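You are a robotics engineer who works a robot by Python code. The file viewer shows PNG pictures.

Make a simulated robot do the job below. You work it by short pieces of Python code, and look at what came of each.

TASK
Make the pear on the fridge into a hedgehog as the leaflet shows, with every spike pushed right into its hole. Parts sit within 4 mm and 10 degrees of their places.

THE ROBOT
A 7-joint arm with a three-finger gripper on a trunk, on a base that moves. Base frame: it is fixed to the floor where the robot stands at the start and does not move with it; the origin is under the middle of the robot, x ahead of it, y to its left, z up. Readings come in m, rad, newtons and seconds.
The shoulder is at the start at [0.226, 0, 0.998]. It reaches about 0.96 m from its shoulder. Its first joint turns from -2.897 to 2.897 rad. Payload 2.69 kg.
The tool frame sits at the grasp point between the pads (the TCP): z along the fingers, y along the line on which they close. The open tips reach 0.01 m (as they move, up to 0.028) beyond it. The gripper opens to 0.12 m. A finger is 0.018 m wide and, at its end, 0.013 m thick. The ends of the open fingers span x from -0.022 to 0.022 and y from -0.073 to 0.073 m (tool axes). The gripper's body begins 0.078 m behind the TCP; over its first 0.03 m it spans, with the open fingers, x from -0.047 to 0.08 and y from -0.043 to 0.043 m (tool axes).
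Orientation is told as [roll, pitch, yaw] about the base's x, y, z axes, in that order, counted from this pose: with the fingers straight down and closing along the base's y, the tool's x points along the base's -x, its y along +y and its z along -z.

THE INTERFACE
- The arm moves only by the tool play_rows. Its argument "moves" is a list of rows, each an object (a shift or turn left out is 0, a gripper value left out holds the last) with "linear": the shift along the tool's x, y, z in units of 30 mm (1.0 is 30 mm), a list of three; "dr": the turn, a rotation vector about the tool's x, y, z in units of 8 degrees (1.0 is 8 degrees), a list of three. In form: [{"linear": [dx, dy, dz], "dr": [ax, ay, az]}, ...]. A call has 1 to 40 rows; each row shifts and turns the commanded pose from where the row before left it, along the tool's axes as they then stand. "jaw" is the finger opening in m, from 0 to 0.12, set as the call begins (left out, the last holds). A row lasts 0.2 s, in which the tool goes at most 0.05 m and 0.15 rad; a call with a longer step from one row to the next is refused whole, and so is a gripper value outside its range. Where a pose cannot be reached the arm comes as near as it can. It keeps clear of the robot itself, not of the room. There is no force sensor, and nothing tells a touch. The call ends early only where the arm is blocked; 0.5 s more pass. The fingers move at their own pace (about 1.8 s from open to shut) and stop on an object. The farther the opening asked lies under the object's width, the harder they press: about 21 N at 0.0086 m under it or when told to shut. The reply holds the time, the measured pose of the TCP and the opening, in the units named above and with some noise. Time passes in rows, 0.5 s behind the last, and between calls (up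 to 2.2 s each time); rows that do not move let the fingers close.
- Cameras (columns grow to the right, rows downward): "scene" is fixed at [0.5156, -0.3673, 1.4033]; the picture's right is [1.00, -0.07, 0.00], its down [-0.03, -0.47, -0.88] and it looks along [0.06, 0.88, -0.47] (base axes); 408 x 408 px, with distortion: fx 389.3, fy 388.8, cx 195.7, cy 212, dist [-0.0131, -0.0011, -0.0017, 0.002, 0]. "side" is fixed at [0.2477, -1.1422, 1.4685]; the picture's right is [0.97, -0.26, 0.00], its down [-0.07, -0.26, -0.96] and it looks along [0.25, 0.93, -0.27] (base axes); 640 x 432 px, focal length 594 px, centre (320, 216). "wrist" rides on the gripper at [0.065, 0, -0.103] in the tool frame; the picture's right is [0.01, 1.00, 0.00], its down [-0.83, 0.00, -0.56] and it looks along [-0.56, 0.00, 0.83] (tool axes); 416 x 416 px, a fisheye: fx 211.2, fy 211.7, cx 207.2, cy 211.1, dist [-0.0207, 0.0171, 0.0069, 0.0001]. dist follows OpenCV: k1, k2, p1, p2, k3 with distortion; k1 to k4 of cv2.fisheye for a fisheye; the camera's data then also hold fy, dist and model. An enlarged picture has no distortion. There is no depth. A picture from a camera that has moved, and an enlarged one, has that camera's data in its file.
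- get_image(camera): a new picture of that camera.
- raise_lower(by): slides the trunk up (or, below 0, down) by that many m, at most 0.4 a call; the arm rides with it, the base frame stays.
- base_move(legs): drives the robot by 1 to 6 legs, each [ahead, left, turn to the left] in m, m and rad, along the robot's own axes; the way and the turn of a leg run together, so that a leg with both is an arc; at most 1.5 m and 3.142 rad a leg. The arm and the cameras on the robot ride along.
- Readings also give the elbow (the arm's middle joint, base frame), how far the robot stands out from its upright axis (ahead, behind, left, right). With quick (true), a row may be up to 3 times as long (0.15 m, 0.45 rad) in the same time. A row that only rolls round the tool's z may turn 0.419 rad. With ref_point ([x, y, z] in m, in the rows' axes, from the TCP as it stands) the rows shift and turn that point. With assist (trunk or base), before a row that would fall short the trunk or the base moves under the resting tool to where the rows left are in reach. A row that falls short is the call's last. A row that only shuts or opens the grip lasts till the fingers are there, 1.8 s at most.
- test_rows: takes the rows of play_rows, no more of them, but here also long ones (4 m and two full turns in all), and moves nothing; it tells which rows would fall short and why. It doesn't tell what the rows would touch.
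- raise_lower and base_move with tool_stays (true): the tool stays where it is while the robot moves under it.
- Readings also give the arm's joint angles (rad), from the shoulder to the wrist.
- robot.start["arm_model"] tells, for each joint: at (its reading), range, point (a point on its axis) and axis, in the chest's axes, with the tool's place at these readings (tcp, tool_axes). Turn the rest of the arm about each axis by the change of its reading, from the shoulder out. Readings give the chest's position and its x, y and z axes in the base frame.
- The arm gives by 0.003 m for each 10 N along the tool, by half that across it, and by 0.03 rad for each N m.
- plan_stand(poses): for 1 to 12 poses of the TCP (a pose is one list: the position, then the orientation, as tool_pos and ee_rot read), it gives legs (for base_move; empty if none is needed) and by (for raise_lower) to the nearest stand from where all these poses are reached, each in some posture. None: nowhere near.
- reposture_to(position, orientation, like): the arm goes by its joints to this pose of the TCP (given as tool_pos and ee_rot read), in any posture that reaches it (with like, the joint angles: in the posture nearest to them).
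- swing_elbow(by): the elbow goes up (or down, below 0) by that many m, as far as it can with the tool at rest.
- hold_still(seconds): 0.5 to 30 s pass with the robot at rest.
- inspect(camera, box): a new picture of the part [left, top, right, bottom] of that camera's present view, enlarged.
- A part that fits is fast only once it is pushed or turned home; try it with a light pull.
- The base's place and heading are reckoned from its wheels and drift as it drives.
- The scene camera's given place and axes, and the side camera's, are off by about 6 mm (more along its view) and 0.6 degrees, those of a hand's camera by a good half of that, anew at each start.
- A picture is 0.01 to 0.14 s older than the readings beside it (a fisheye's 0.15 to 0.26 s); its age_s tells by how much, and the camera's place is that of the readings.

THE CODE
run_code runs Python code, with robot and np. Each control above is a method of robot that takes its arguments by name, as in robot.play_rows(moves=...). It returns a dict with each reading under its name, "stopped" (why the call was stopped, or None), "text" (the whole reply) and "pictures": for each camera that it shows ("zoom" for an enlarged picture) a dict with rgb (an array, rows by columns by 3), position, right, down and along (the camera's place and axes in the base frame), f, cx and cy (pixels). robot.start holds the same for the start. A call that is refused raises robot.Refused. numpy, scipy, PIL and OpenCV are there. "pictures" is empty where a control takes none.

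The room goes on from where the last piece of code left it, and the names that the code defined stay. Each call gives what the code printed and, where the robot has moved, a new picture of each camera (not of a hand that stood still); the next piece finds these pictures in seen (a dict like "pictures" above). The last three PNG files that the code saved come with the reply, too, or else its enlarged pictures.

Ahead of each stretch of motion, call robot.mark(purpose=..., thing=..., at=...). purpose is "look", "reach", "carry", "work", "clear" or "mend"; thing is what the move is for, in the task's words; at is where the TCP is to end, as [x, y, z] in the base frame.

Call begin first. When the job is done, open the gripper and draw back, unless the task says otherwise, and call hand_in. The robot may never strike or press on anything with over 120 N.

Request:
begin()

```text
The code runs in /workdir/runs/start0.
time: 0.0
tool_pos: [0.2578, 0.3315, 1.1116]
ee_rot: [0.001, 0.001, 0.001]
gripper_width: 0.1201
joint angles: [-0.314, 2.079, -0.906, 1.873, -0.833, 1.95, -0.628]
elbow: [0.5055, 0.1202, 1.1965]
trunk travel left (down, up): [-0.575, 0.038]
robot x, y, heading: [0.0029, 0.0011, 0.003]
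stands out: [0.579, 0.306, 0.414, 0.306]
chest position: [0.126, -0.0003, 0.9971]
chest axes: [[1.0, 0.0, 0.0], [0.0, 1.0, 0.0], [0.0, 0.0, 1.0]]
at 0 s; pictures: scene, wrist, side
```

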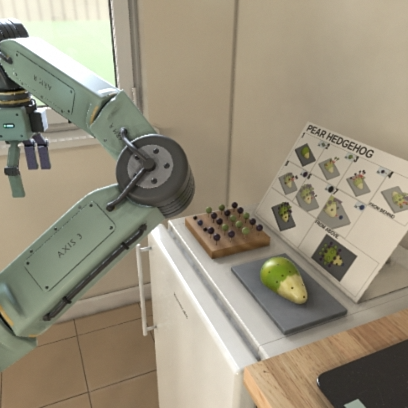

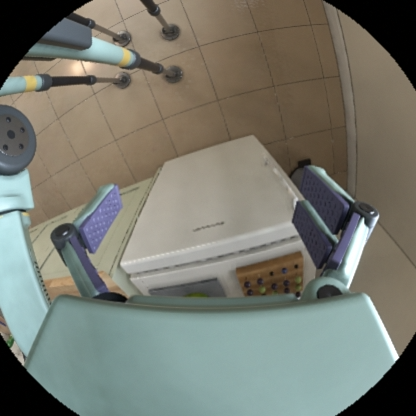

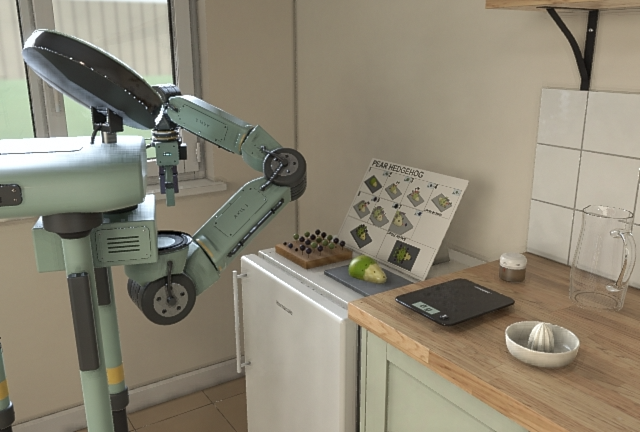

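```python
from PIL import Image
import json
print(robot.start.keys())
print(robot.start['arm_model'])
for k,v in robot.start['pictures'].items():
    print(k,{a:b for a,b in v.items() if a!='rgb'})
r=robot.inspect(camera='scene',box=[250,115,408,305]); z=r['pictures']['zoom']; print({a:b for a,b in z.items() if a!='rgb'}, z['rgb'].shape)
Image.fromarray(z['rgb']).save('a.png')
r=robot.inspect(camera='scene',box=[180,190,280,270]); Image.fromarray(r['pictures']['zoom']['rgb']).save('b.png')
r=robot.inspect(camera='scene',box=[245,240,325,320]); Image.fromarray(r['pictures']['zoom']['rgb']).save('c.png')
print(r['text'])
```

```text
dict_keys(['stopped', 'text', 'time', 'tool_pos', 'ee_rot', 'gripper_width', 'joint angles', 'elbow', 'trunk travel left (down, up)', 'robot x, y, heading', 'stands out', 'chest position', 'chest axes', 'pictures', 'arm_model'])
{'at': [-0.31398, 2.07939, -0.90583, 1.87344, -0.83217, 1.94883, -0.62762], 'range': [[-2.86234, 2.86234], [-1.15192, 2.16421], [-2.56563, 2.56563], [0.03491, 2.56563], [-2.86234, 2.86234], [-2.00713, 2.00713], [-3.00197, 3.00197]], 'point': [[0.1, 0.0, 0.1], [0.1, 0.0, 0.0], [0.1897, 0.0291, 0.0526], [0.3804, 0.1202, 0.1943], [0.3162, 0.199, 0.2589], [0.132, 0.3326, 0.3493], [0.132, 0.3326, 0.2793]], 'axis': [[0.0, 0.0, -1.0], [0.3088, -0.9511, 0.0], [0.8307, 0.2697, 0.487], [-0.174, -0.7052, 0.6873], [-0.7523, 0.5455, 0.3693], [-0.5869, -0.8097, 0.0004], [-0.0004, -0.0002, -1.0]], 'slides': [False, False, False, False, False, False, False], 'tcp': [0.1319, 0.3325, 0.1139], 'tool_axes': [[-1.0, -0.0004, 0.0004], [-0.0004, 1.0, -0.0002], [-0.0004, -0.0002, -1.0]]}
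scene {'position': array([ 0.5156, -0.3673,  1.4033]), 'right': array([ 0.9975, -0.0711,  0.    ]), 'down': array([-0.0337, -0.4737, -0.8801]), 'along': array([ 0.0625,  0.8778, -0.4749]), 'f': 389.3, 'cx': 195.7, 'cy': 212.0, 'fy': 388.8, 'dist': array([-0.0131, -0.0011, -0.0017,  0.002 ,  0.    ]), 'model': 'radial', 'age_s': 0.039}
wrist {'position': array([0.1921, 0.3329, 1.2154]), 'right': array([-0.0042,  1.    ,  0.    ]), 'down': array([0.8313, 0.0035, 0.5558]), 'along': array([ 0.5558,  0.0024, -0.8313]), 'f': 211.2, 'cx': 207.2, 'cy': 211.1, 'fy': 211.7, 'dist': array([-0.0207,  0.0171,  0.0069,  0.0001]), 'model': 'fisheye', 'age_s': 0.236}
side {'position': array([ 0.2477, -1.1422,  1.4685]), 'right': array([ 0.9664, -0.2569,  0.    ]), 'down': array([-0.0694, -0.2609, -0.9629]), 'along': array([ 0.2474,  0.9306, -0.27  ]), 'f': 593.5, 'cx': 320.0, 'cy': 216.0, 'age_s': 0.028}
{'position': array([ 0.5156, -0.3673,  1.4033]), 'right': array([ 0.9975, -0.0711,  0.    ]), 'down': array([-0.0337, -0.4737, -0.8801]), 'along': array([ 0.0625,  0.8778, -0.4749]), 'f': 832.7, 'cx': -51.4, 'cy': 207.5, 'age_s': 0.039} (408, 408, 3)
5.07 times; it has an f, cx and cy of its own
at 0 s; pictures: a.png, b.png, c.png
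```

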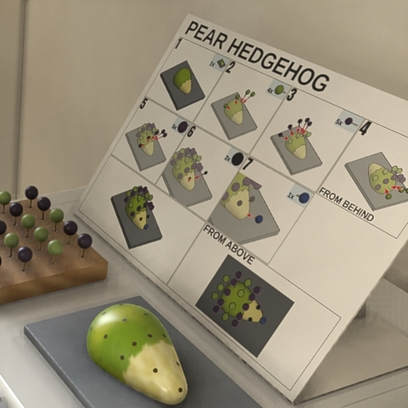

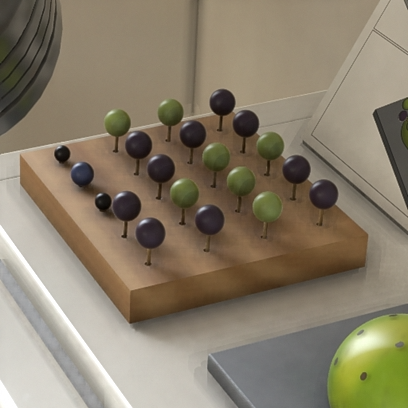

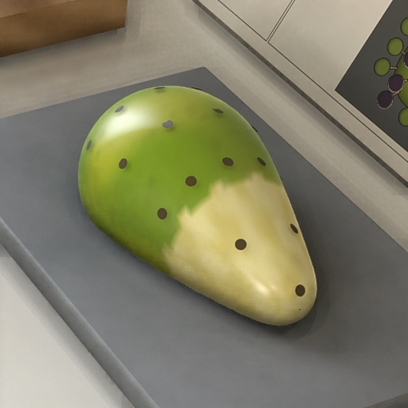

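```python
def zoom(cam,box,name=None,scale=2):
    r=robot.inspect(camera=cam,box=box); z=r['pictures']['zoom']
    if name:
        im=Image.fromarray(z['rgb']); im=im.resize((int(im.width*scale),int(im.height*scale)),Image.LANCZOS); im.save(name)
    return z
zoom('scene',[285,125,353,193],'a.png');
zoom('scene',[335,145,403,213],'b.png');
zoom('scene',[270,165,338,233],'c.png');
```

```text
at 0 s; pictures: a.png, b.png, c.png
```

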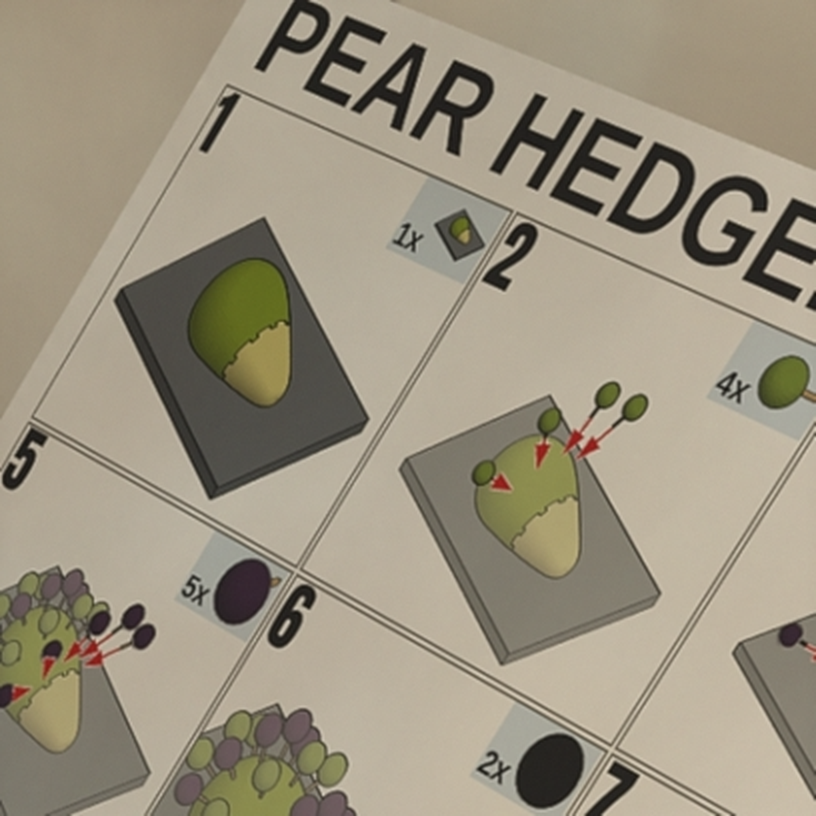

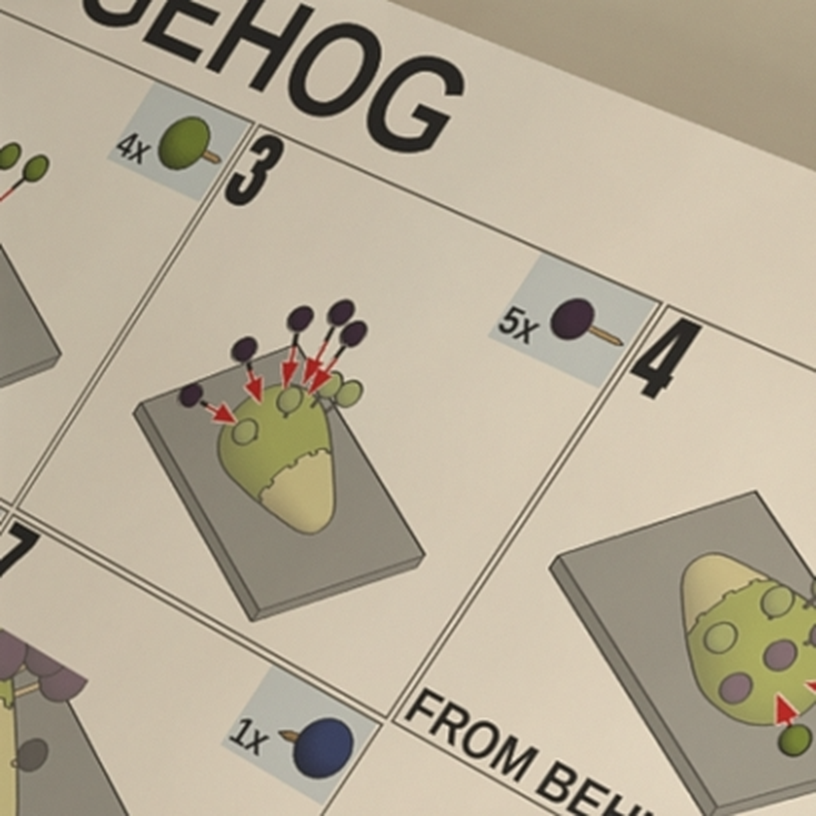

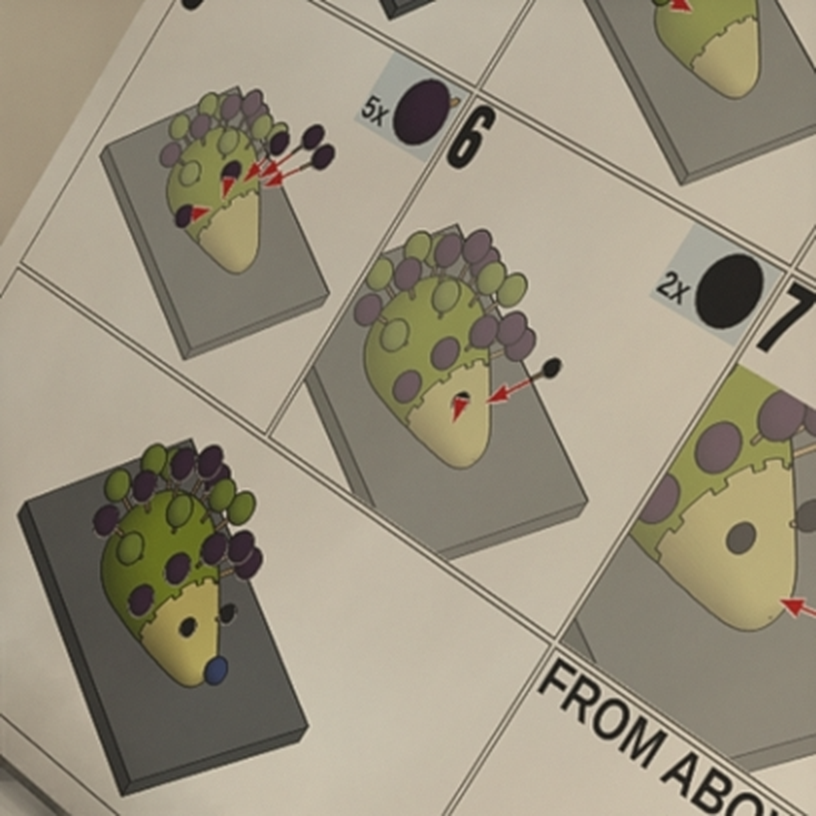

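```python
zoom('scene',[305,183,373,251],'a.png');
zoom('scene',[300,222,368,290],'b.png');
zoom('side',[340,150,475,285],'c.png');
```

```text
at 0 s; pictures: a.png, b.png, c.png
```

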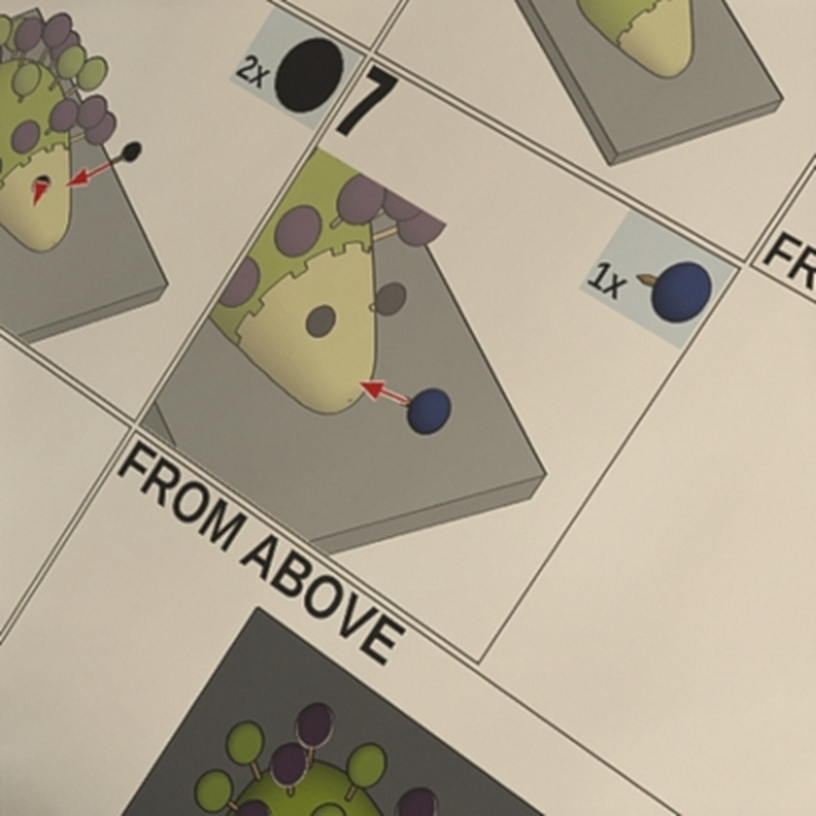

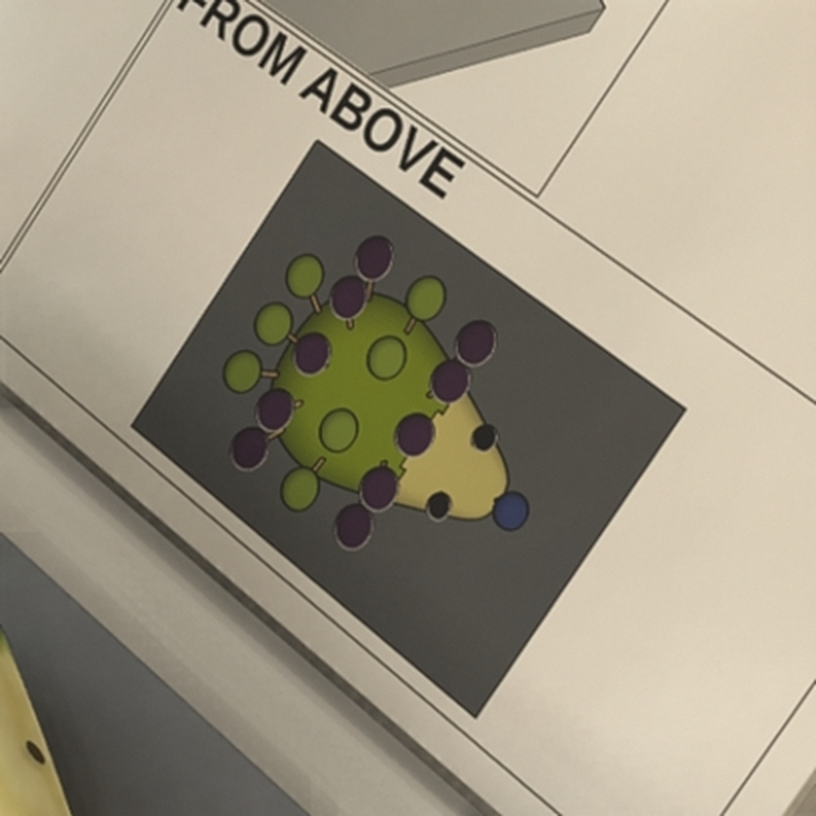

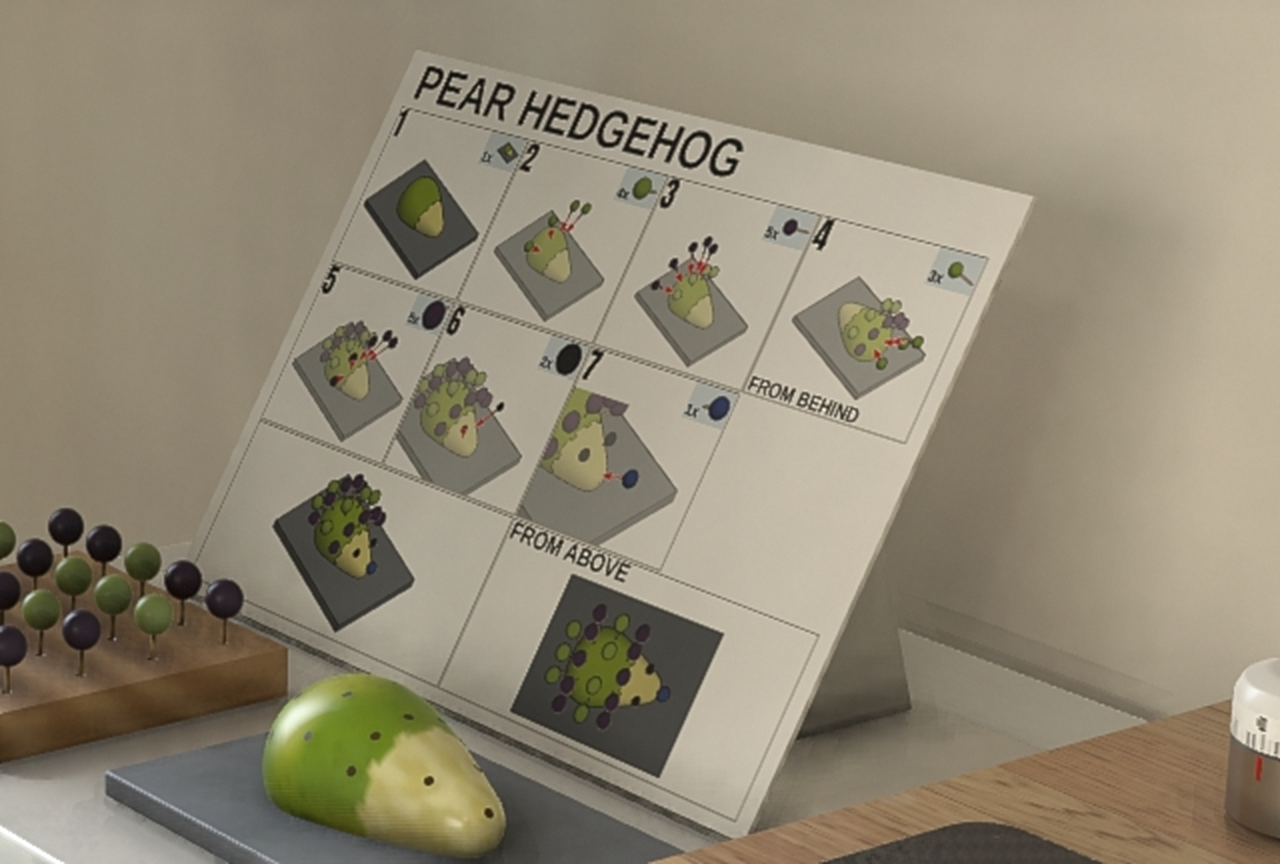

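```python
import time, cv2, os
print(os.getcwd())
Z={}
Z['sc_pear']=zoom('scene',[250,245,318,313],'a.png')
Z['si_pear']=zoom('side',[320,236,427,308],'b.png')
Z['si_board']=zoom('side',[262,213,369,285],'c.png')
for k,z in Z.items(): print(k,z['rgb'].shape,z['f'],z['cx'],z['cy'])
```

```text
/workdir/runs/start0
sc_pear (408, 408, 3) 2323.4 -323.2 -197.3
si_pear (432, 640, 3) 3549.6 0.0 -119.0
si_board (432, 640, 3) 3549.6 346.9 18.6
at 0 s; pictures: a.png, b.png, c.png
```

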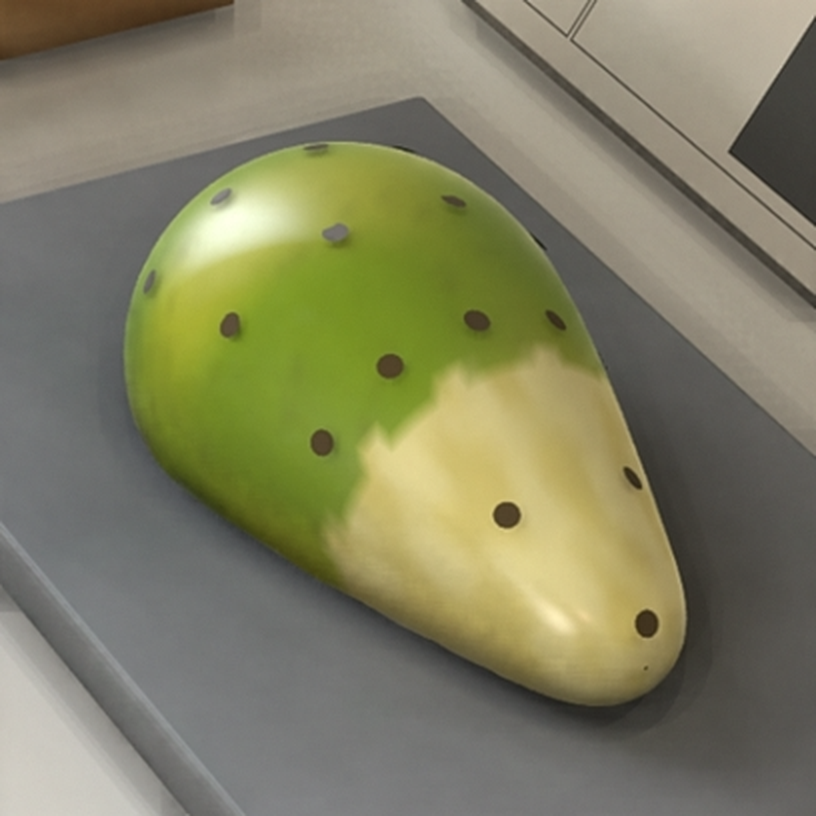

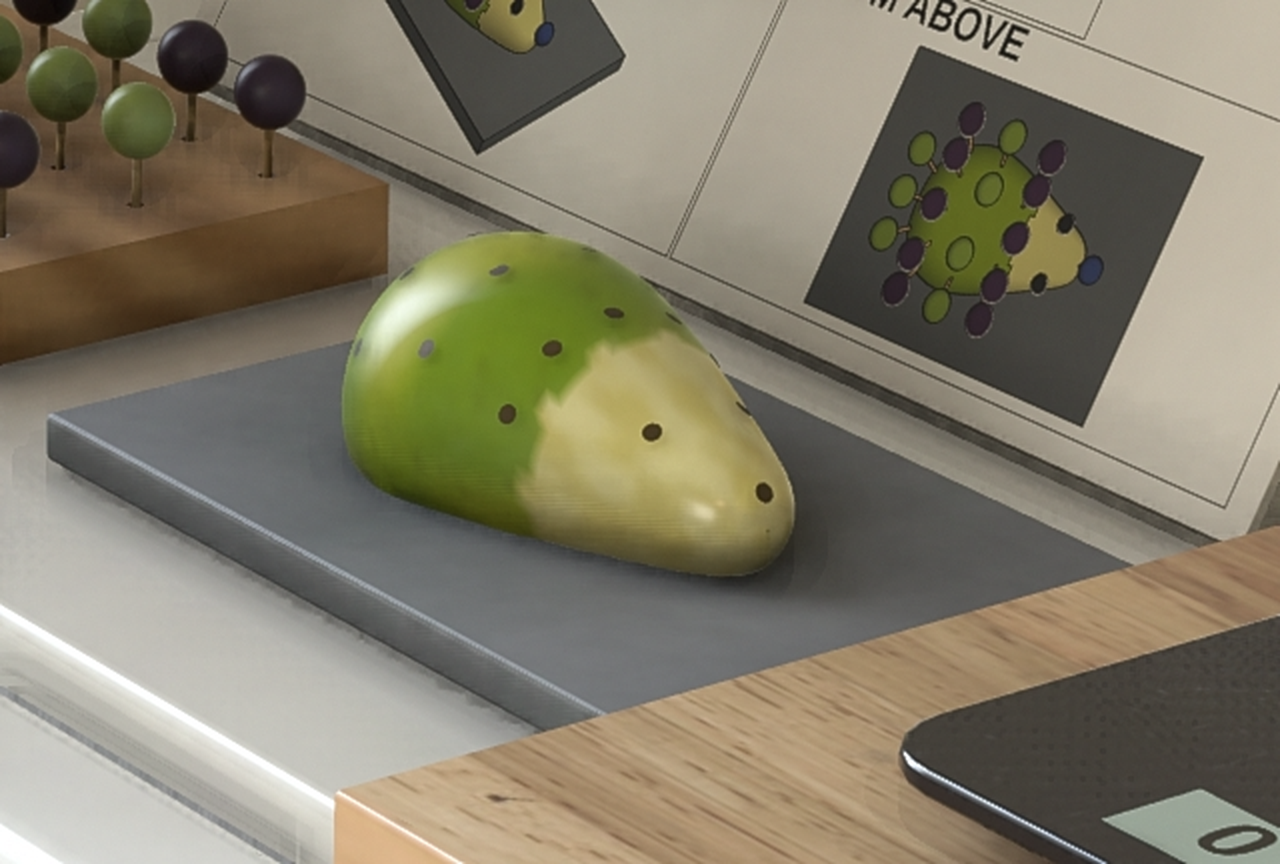

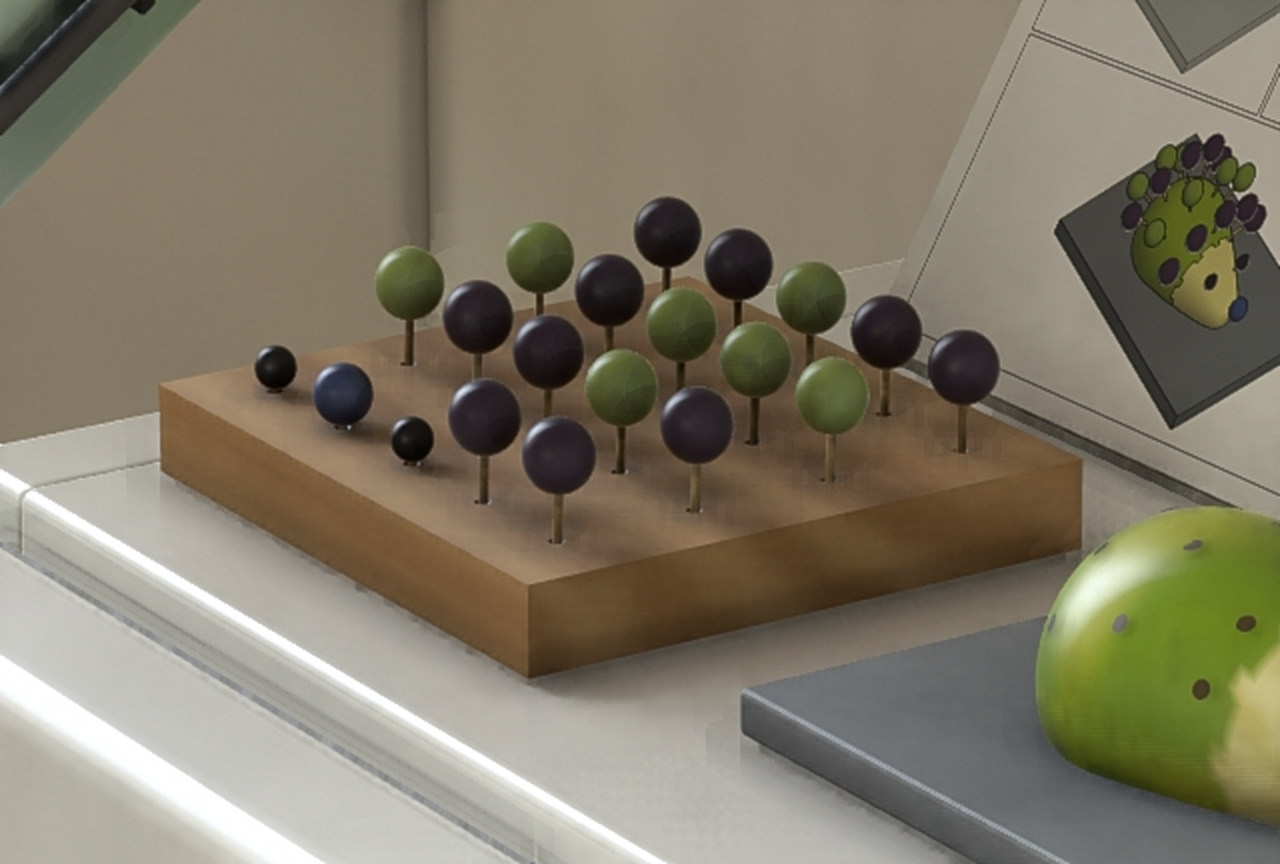

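```python
from scipy.spatial.transform import Rotation as Rot, Slerp
from scipy.optimize import least_squares
from scipy import ndimage as ndi
import pickle
np.set_printoptions(precision=4,suppress=True,linewidth=160)
def zavg(cam,box,n=4):
    acc=None
    for i in range(n):
        r=robot.inspect(camera=cam,box=box); z=r['pictures']['zoom']
        acc=z['rgb'].astype(np.float32) if acc is None else acc+z['rgb']
    z=dict(z); z['rgb']=acc/n; z['cam']=cam
    return z
def show(z,name,scale=2,pts=None,gain=1.0):
    a=z['rgb'] if isinstance(z,dict) else z
    im=cv2.resize(np.clip(a*gain,0,255).astype(np.uint8),None,fx=scale,fy=scale,interpolation=cv2.INTER_CUBIC)
    if pts is not None:
        for k,p in (pts.items() if isinstance(pts,dict) else enumerate(pts)):
            q=(np.array(p[:2])*scale-0.5)
            if not np.all(np.abs(q)<1e4): continue
            cv2.drawMarker(im,(int(round(q[0])),int(round(q[1]))),(255,0,0),cv2.MARKER_CROSS,7,1)
            if len(p)>2: cv2.circle(im,(int(round(q[0]*16)),int(round(q[1]*16))),int(p[2]*scale*16),(255,255,0),1,cv2.LINE_AA,4)
            cv2.putText(im,str(k),(int(q[0])+6,int(q[1])-6),cv2.FONT_HERSHEY_SIMPLEX,0.4,(255,0,255),1,cv2.LINE_AA)
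    if name: Image.fromarray(im).save(name)
    return im
def camR(z):
    R=np.array([z['right'],z['down'],z['along']],float).T
    u,s,vt=np.linalg.svd(R); return u@vt
def nrm(z,uv):
    uv=np.asarray(uv,float); return np.stack([(uv[...,0]-z['cx'])/z['f'],(uv[...,1]-z['cy'])/z['f']],-1)
def unit(v): v=np.asarray(v,float); return v/np.linalg.norm(v,axis=-1,keepdims=True)
def tri(rays):
    A=np.zeros((3,3));b=np.zeros(3)
    for o,d in rays:
        M=np.eye(3)-np.outer(d,d);A+=M;b+=M@o
    p=np.linalg.solve(A,b)
    return p,[np.linalg.norm(np.cross(p-o,d)) for o,d in rays]
Z['sc_pear']=zavg('scene',[250,245,318,313])
Z['si_pear']=zavg('side',[320,236,427,308])
Z['si_board']=zavg('side',[262,213,369,285])
Z['sc_b1']=zavg('scene',[182,195,250,263])
Z['sc_b2']=zavg('scene',[207,195,275,263])
Z['sc_slate']=zavg('scene',[222,225,358,361])
show(Z['sc_b1'],'a.png');show(Z['sc_b2'],'b.png');show(Z['sc_slate'],'c.png')
for k,z in Z.items(): print(k,z['rgb'].shape,z['f'],z['cx'],z['cy'],z['along'])
```

```text
sc_pear (408, 408, 3) 2323.4 -323.2 -197.3 [ 0.0625  0.8778 -0.4749]
si_pear (432, 640, 3) 3549.6 0.0 -119.0 [ 0.2474  0.9306 -0.27  ]
si_board (432, 640, 3) 3549.6 346.9 18.6 [ 0.2474  0.9306 -0.27  ]
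sc_b1 (408, 408, 3) 2332.1 82.5 101.9 [ 0.0625  0.8778 -0.4749]
sc_b2 (408, 408, 3) 2332.1 -67.4 101.9 [ 0.0625  0.8778 -0.4749]
sc_slate (408, 408, 3) 1159.6 -77.6 -38.8 [ 0.0625  0.8778 -0.4749]
at 0 s; pictures: a.png, b.png, c.png
```

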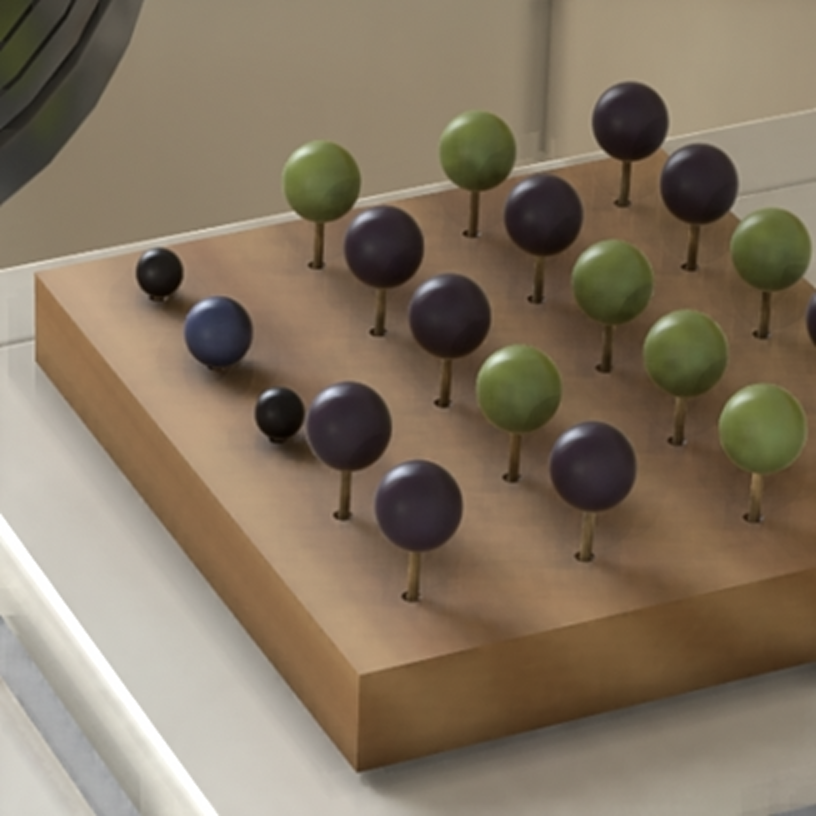

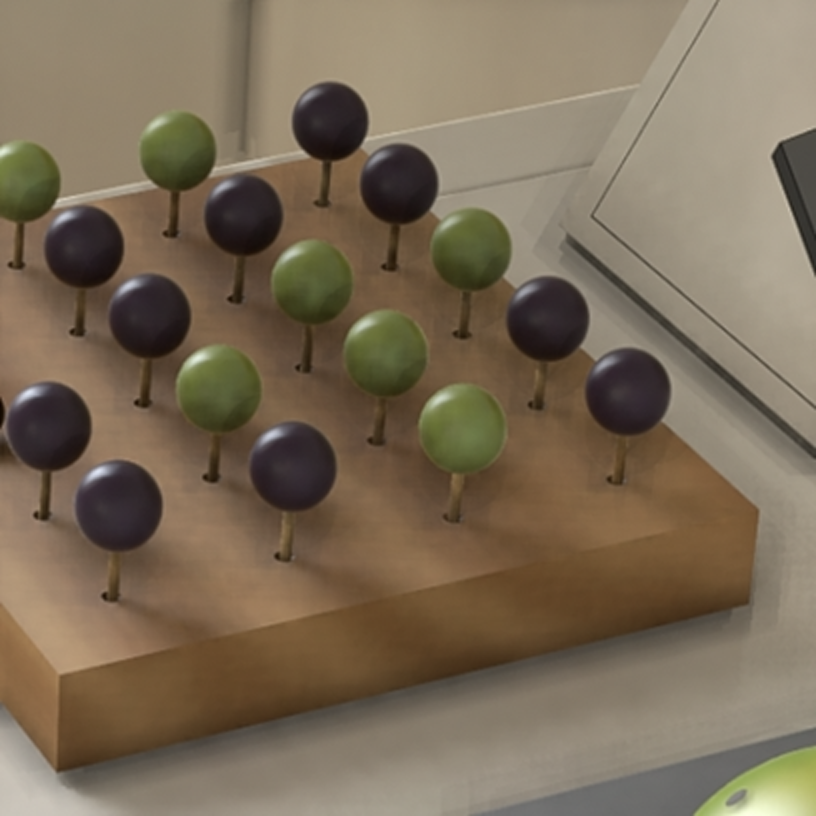

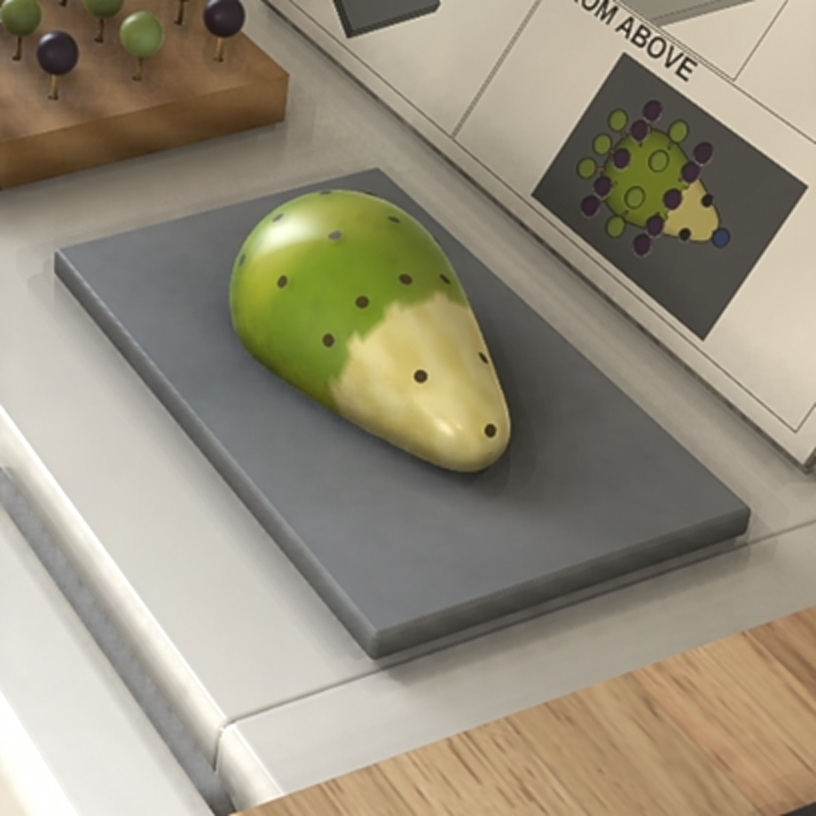

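```python
def samp(img,x,y):
    return np.stack([ndi.map_coordinates(img[...,c],[y-0.5,x-0.5],order=1,mode='nearest') for c in range(img.shape[2])],-1)
def ell_pts(e,t):
    cx,cy,a,b,th=e; c,s=np.cos(th),np.sin(th)
    x=a*np.cos(t);y=b*np.sin(t)
    nx=np.cos(t)/a;ny=np.sin(t)/b;n=np.hypot(nx,ny);nx,ny=nx/n,ny/n
    return cx+c*x-s*y,cy+s*x+c*y,c*nx-s*ny,s*nx+c*ny
def ell_dist(e,x,y):
    cx,cy,a,b,th=e; c,s=np.cos(th),np.sin(th)
    u=c*(x-cx)+s*(y-cy);v=-s*(x-cx)+c*(y-cy)
    k=np.sqrt((u/a)**2+(v/b)**2); g=np.sqrt((u/a**2)**2+(v/b**2)**2)/k
    return (k-1)/g
def edges(img,x,y,nx,ny,w,sig=0.7):
    s=np.arange(-w,w+1e-6,0.25)
    P=samp(img,x[:,None]+nx[:,None]*s,y[:,None]+ny[:,None]*s)
    G=np.linalg.norm(ndi.gaussian_filter1d(P,sig*4,axis=1,order=1,mode='nearest'),axis=2)*4
    i=np.argmax(G*np.exp(-0.5*(s/(1.5*w))**2),1); ok=(i>0)&(i<len(s)-1); i=np.clip(i,1,len(s)-2); k=np.arange(len(x))
    a,b,c=G[k,i-1],G[k,i],G[k,i+1]; d=np.clip(0.5*(a-c)/(a-2*b+c-1e-9),-1,1)
    ss=s[i]+0.25*d
    return x+nx*ss,y+ny*ss,b*ok
def fit_ell(img,e,ws=(3,2,1.5),circle=False,mask=None,n=90,fixshape=False):
    img=np.asarray(img,np.float32); e=np.array(e,float); t=np.linspace(0,2*np.pi,n,endpoint=False)
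    for w in ws:
        x,y,nx,ny=ell_pts(e,t); x,y,g=edges(img,x,y,nx,ny,w)
        wt=np.clip(g/(np.percentile(g,70)+1e-6),0,1)
        wt=wt*((x>1)&(y>1)&(x<img.shape[1]-1)&(y<img.shape[0]-1))
        if mask is not None: wt=wt*mask(x,y)
        if fixshape: f=lambda p:np.r_[p,e[2:]]; p0=e[:2]
        elif circle: f=lambda p:np.r_[p[:2],p[2],p[2],0]; p0=e[:3]
        else: f=lambda p:p; p0=e+np.array([0,0,0.01,0,0])
        r=least_squares(lambda p:ell_dist(f(p),x,y)*wt,p0,loss='cauchy',f_scale=0.25); e=f(r.x)
    return e,np.median(np.abs(r.fun[wt>0.3]))
def draw_ells(z,es,name,scale=2,gain=1.0):
    im=show(z,None,scale,gain=gain)
    for k,e in es.items():
        x,y,_,_=ell_pts(e,np.linspace(0,2*np.pi,60))
        cv2.polylines(im,[np.round((np.c_[x,y]*scale-0.5)*16).astype(np.int32)],True,(255,255,0),1,cv2.LINE_AA,4)
        cv2.putText(im,str(k),(int(e[0]*scale)+5,int(e[1]*scale)-5),cv2.FONT_HERSHEY_SIMPLEX,0.45,(255,0,255),1,cv2.LINE_AA)
    if name: Image.fromarray(im).save(name)
    return im
# board naming: column c (0 near robot .. 3), row r (0 near the pear .. 4)
b1={'00':(419,505,43),'01':(349,426,42),'02':(279,413,25),'03':(218,331,34),'04':(159,272,24),
    '10':(593,466,43),'11':(519,388,42),'12':(450,316,41),'13':(384,247,40),'14':(321,181,39),
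    '20':(762,428,43),'21':(685,353,42),'22':(612,282,41),'23':(543,215,39),'24':(477,151,38),
    '32':(770,249,40),'33':(699,183,39),'34':(630,121,38)}
b2={'30':(628,391,42),'31':(547,318,41)}
sb={'00':(559,455,37),'01':(484,416,37),'02':(412,439,22),'03':(343,394,30),'04':(275,367,21),
    '10':(696,425,37),'11':(621,387,36),'12':(548,352,36),'13':(477,316,36),'14':(409,283,35),
    '20':(831,395,36),'21':(755,359,36),'22':(681,324,35),'23':(609,290,35),'24':(539,257,34),
    '30':(963,367,36),'31':(886,331,36),'32':(811,297,35),'33':(738,264,35),'34':(667,232,34)}
E={}
for zn,d in (('sc_b1',b1),('sc_b2',b2),('si_board',sb)):
    E[zn]={}
    for k,(x,y,r) in d.items():
        e,m=fit_ell(Z[zn]['rgb'],(x/2,y/2,r/2,r/2*1.04,0),ws=(2,1.5,1.5)); E[zn][k]=e
        print(zn,k,e,round(m,2))
hp={'A0':(230,325,10,13,0.3),'A1':(335,233,13,9,-0.3),'A2':(454,201,13,5,0.4),'B0':(150,282,13,5,-1.2),'B1':(221,197,13,6,-0.7),'B2':(316,149,13,4,-0.1),
    'D0':(321,442,11,13,0),'D1':(390,366,13,12,0),'D2':(477,320,13,10,0.4),'D3':(556,320,13,6,0.9),'E0':(507,515,13,13,0),'E1':(632,478,13,6,1.0),'N':(646,623,11,13,0)}
hs={'A0':(426,349,8,10,0.3),'A1':(499,270,10,5,-0.3),'B0':(358,347,10,4,-1.2),
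    'D0':(507,414,9,10,0),'D1':(552,348,10,8,0),'D2':(614,313,10,6,0.1),'D3':(674,318,10,4,0.7),'E0':(652,432,10,9,0),'E1':(743,408,10,4,1.0),'N':(764,492,9,10,0)}
for zn,d in (('sc_pear',hp),('si_pear',hs)):
    E[zn]={}
    for k,(x,y,a,b,th) in d.items():
        e,m=fit_ell(Z[zn]['rgb'],(x/2,y/2,a/2,b/2,th),ws=(1.5,1.25,1.25),n=40); E[zn][k]=e
        print(zn,k,e,round(m,2))
draw_ells(Z['sc_b1'],E['sc_b1'],'a.png');draw_ells(Z['sc_pear'],E['sc_pear'],'b.png',3);draw_ells(Z['si_pear'],E['si_pear'],'c.png')
def ray0(z,uv):
    return np.array(z['position']),unit(camR(z)@np.r_[nrm(z,uv),1])
for k in sb:
    zn='sc_b1' if k in b1 else 'sc_b2'
    print(k,*tri([ray0(Z[zn],E[zn][k][:2]),ray0(Z['si_board'],E['si_board'][k][:2])]))
for k in hs:
    print(k,*tri([ray0(Z['sc_pear'],E['sc_pear'][k][:2]),ray0(Z['si_pear'],E['si_pear'][k][:2])]))
```

```text
sc_b1 00 [209.6173 253.1534  21.7013  22.6928   0.0552] 0.06
sc_b1 01 [174.8411 213.3593  20.8586  22.2624   0.0164] 0.09
sc_b1 02 [139.8807 206.7301  12.3503  12.8705   0.0452] 0.03
sc_b1 03 [109.2822 166.0934  17.0126  17.8317  -0.0242] 0.06
sc_b1 04 [ 79.8012 136.2564  11.7008  12.3271  -0.0192] 0.05
sc_b1 10 [296.6208 233.4802  21.4428  22.418   -0.1015] 0.09
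sc_b1 11 [259.4472 194.6084  20.9726  21.7233  -0.6117] 0.09
sc_b1 12 [225.0411 158.2016  20.3097  21.0942   0.022 ] 0.07
sc_b1 13 [192.1544 123.6702  19.7536  20.6548   0.1191] 0.08
sc_b1 14 [160.9477  91.0754  19.3286  20.2269   0.027 ] 0.06
sc_b1 20 [380.6756 214.5931  21.3757  22.3988   0.1539] 0.11
sc_b1 21 [342.7483 176.9246  20.5408  21.5959  -0.294 ] 0.12
sc_b1 22 [306.1685 141.2252  19.8826  20.9937  -0.2137] 0.09
sc_b1 23 [271.9083 107.8128  19.4117  20.2656   0.1794] 0.09
sc_b1 24 [238.9395  75.8043  19.0507  19.9424   0.1479] 0.06
sc_b1 32 [385.6312 124.7651  20.0698  20.7804   0.0103] 0.05
sc_b1 33 [349.5684  91.9983  19.4631  20.2365   0.0276] 0.04
sc_b1 34 [315.1381  60.8013  19.0463  19.8332   0.0071] 0.04
sc_b2 30 [314.0063 195.8215  21.3373  21.8909  -0.0273] 0.03
sc_b2 31 [273.8475 159.399   20.6612  21.2987  -0.0383] 0.04
si_board 00 [279.4954 227.9562  18.2588  19.3112  -0.0864] 0.05
si_board 01 [242.3933 208.9092  17.9836  18.9417  -0.1743] 0.05
si_board 02 [206.0902 219.6239  10.743   11.2422  -0.0909] 0.05
si_board 03 [171.6316 197.1196  14.9232  15.6288   0.0431] 0.06
si_board 04 [137.8657 183.6968  10.4019  10.8405  -0.0552] 0.06
si_board 10 [348.4064 212.8832  17.9398  19.1085  -0.1153] 0.06
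si_board 11 [310.6866 193.9307  17.466   19.2848  -0.1093] 0.1
si_board 12 [274.3645 176.2679  17.5347  18.4204  -0.0237] 0.06
si_board 13 [239.0021 158.6262  17.4002  18.3457  -0.0269] 0.06
si_board 14 [204.8378 141.8334  17.1742  18.2151  -0.014 ] 0.07
si_board 20 [415.9026 197.8703  17.4563  19.4627  -0.0569] 0.14
si_board 21 [377.8796 179.8608  17.27    19.1027  -0.0863] 0.09
si_board 22 [340.7433 162.5187  17.2322  18.3591  -0.106 ] 0.1
si_board 23 [304.8415 145.3304  17.1651  18.1226   0.0103] 0.05
si_board 24 [270.1229 128.9772  16.8594  17.8121   0.1198] 0.04
si_board 30 [481.8824 183.6912  17.9008  18.7632  -0.0036] 0.07
si_board 31 [443.17   166.0226  17.6579  18.4513  -0.0693] 0.1
si_board 32 [405.7075 149.0256  17.3545  18.1242   0.1362] 0.07
si_board 33 [369.2445 132.2988  17.0528  17.9029  -0.0645] 0.05
si_board 34 [333.8098 116.1717  16.7667  17.6681  -0.0165] 0.06
sc_pear A0 [114.9967 162.5458   4.5224   6.5535   0.4229] 0.05
sc_pear A1 [167.7896 116.3433   6.6175   4.1167  -0.2405] 0.08
sc_pear A2 [226.95   100.5037   6.3882   2.0258   0.3113] 0.06
sc_pear B0 [ 74.7896 140.922    6.411    1.8615  -1.1843] 0.05
sc_pear B1 [110.6162  98.4811   6.0917   2.2996  -0.6158] 0.04
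sc_pear B2 [158.2551  73.704    7.6472   1.0327  -0.1194] 0.07
sc_pear D0 [161.0269 221.4338   5.7304   6.6853  -0.0808] 0.03
sc_pear D1 [195.0669 183.1625   6.7612   6.1329  -0.2098] 0.02
sc_pear D2 [238.5107 160.3882   6.8895   4.8452   0.4338] 0.03
sc_pear D3 [277.9284 160.1441   6.7055   2.3801   0.7765] 0.02
sc_pear E0 [253.4982 257.6081   6.8582   6.6133   0.0314] 0.04
sc_pear E1 [316.4523 239.0961   6.8071   2.4277   0.9156] 0.02
sc_pear N [323.4512 311.9211   5.8242   6.9494  -0.0481] 0.03
si_pear A0 [213.2686 174.467    3.3704   5.0936   0.557 ] 0.04
si_pear A1 [249.6513 135.258    4.9793   2.0947  -0.3329] 0.06
si_pear B0 [179.0163 174.0792   5.5344   1.2166  -1.2076] 0.07
si_pear D0 [253.6989 207.1196   4.2695   5.0783   0.3706] 0.06
si_pear D1 [276.1242 174.2886   5.1489   3.876   -0.3438] 0.05
si_pear D2 [307.0241 156.5508   5.0885   2.5262   0.1951] 0.05
si_pear D3 [336.8655 159.1897   5.2574   1.0463   0.6158] 0.09
si_pear E0 [326.0641 216.1709   5.0495   4.2949  -0.3822] 0.04
si_pear E1 [369.0588 199.3976  10.2615   1.2929   0.9718] 0.11
si_pear N [382.1877 246.4267   4.0418   5.189   -0.4503] 0.05
00 [0.62   0.3877 0.926 ] [np.float64(0.0018182540044539713), np.float64(0.0018182540044539572)]
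01 [0.6094 0.4173 0.9266] [np.float64(0.0015374062033447935), np.float64(0.0015374062033447894)]
02 [0.5984 0.447  0.9123] [np.float64(0.001448598585370644), np.float64(0.0014485985853705725)]
03 [0.588  0.4765 0.9151] [np.float64(0.0012157222886237237), np.float64(0.001215722288623792)]
04 [0.5775 0.5065 0.9132] [np.float64(0.0009804106111536755), np.float64(0.0009804106111535728)]
10 [0.6556 0.3978 0.927 ] [np.float64(0.0022318750038527423), np.float64(0.002231875003852491)]
11 [0.6447 0.4263 0.9282] [np.float64(0.0020073841663747864), np.float64(0.0020073841663751078)]
12 [0.6343 0.4559 0.9285] [np.float64(0.001726102885200637), np.float64(0.0017261028852006593)]
13 [0.6237 0.4847 0.9294] [np.float64(0.0014264053575620507), np.float64(0.001426405357562187)]
14 [0.6132 0.5137 0.93  ] [np.float64(0.0011783727892899656), np.float64(0.0011783727892899147)]
20 [0.6908 0.4068 0.9285] [np.float64(0.0027925602315955313), np.float64(0.0027925602315954996)]
21 [0.6803 0.4359 0.9292] [np.float64(0.0024506047205830436), np.float64(0.0024506047205831846)]
22 [0.6697 0.4652 0.9298] [np.float64(0.0021911647269857943), np.float64(0.0021911647269859343)]
23 [0.6591 0.4934 0.9307] [np.float64(0.0018143180526546839), np.float64(0.0018143180526547563)]
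24 [0.6486 0.5224 0.9313] [np.float64(0.0016116627419759336), np.float64(0.0016116627419759766)]
30 [0.7269 0.4185 0.9288] [np.float64(0.0031778250358240885), np.float64(0.0031778250358241644)]
31 [0.7159 0.4464 0.9299] [np.float64(0.002874418081271914), np.float64(0.0028744180812718904)]
32 [0.7052 0.4749 0.9308] [np.float64(0.0026193649332968976), np.float64(0.0026193649332970767)]
33 [0.6944 0.5029 0.9318] [np.float64(0.0022940710143061227), np.float64(0.0022940710143060294)]
34 [0.6838 0.5314 0.9327] [np.float64(0.0020085020894549427), np.float64(0.0020085020894547753)]
A0 [0.7114 0.2517 0.9239] [np.float64(0.0036170476335888884), np.float64(0.0036170476335887483)]
A1 [0.7294 0.2565 0.9387] [np.float64(0.003759564687007958), np.float64(0.0037595646870080815)]
B0 [0.7029 0.2734 0.9172] [np.float64(0.0034218412823356615), np.float64(0.003421841282335728)]
D0 [0.7229 0.2306 0.9151] [np.float64(0.003831694038780723), np.float64(0.003831694038780764)]
D1 [0.7339 0.2336 0.9281] [np.float64(0.00390258008492096), np.float64(0.0039025800849212095)]
D2 [0.7495 0.2385 0.933 ] [np.float64(0.004093557922366226), np.float64(0.0040935579223661915)]
D3 [0.7653 0.244  0.9282] [np.float64(0.004276343041330971), np.float64(0.0042763430413305025)]
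E0 [0.7481 0.2093 0.9161] [np.float64(0.004175810847226428), np.float64(0.004175810847226548)]
E1 [0.7689 0.2119 0.9206] [np.float64(0.0039399974247772045), np.float64(0.003939997424777396)]
N [0.7679 0.1935 0.9059] [np.float64(0.004471776159153627), np.float64(0.004471776159153877)]
at 0 s; pictures: a.png, b.png, c.png
```

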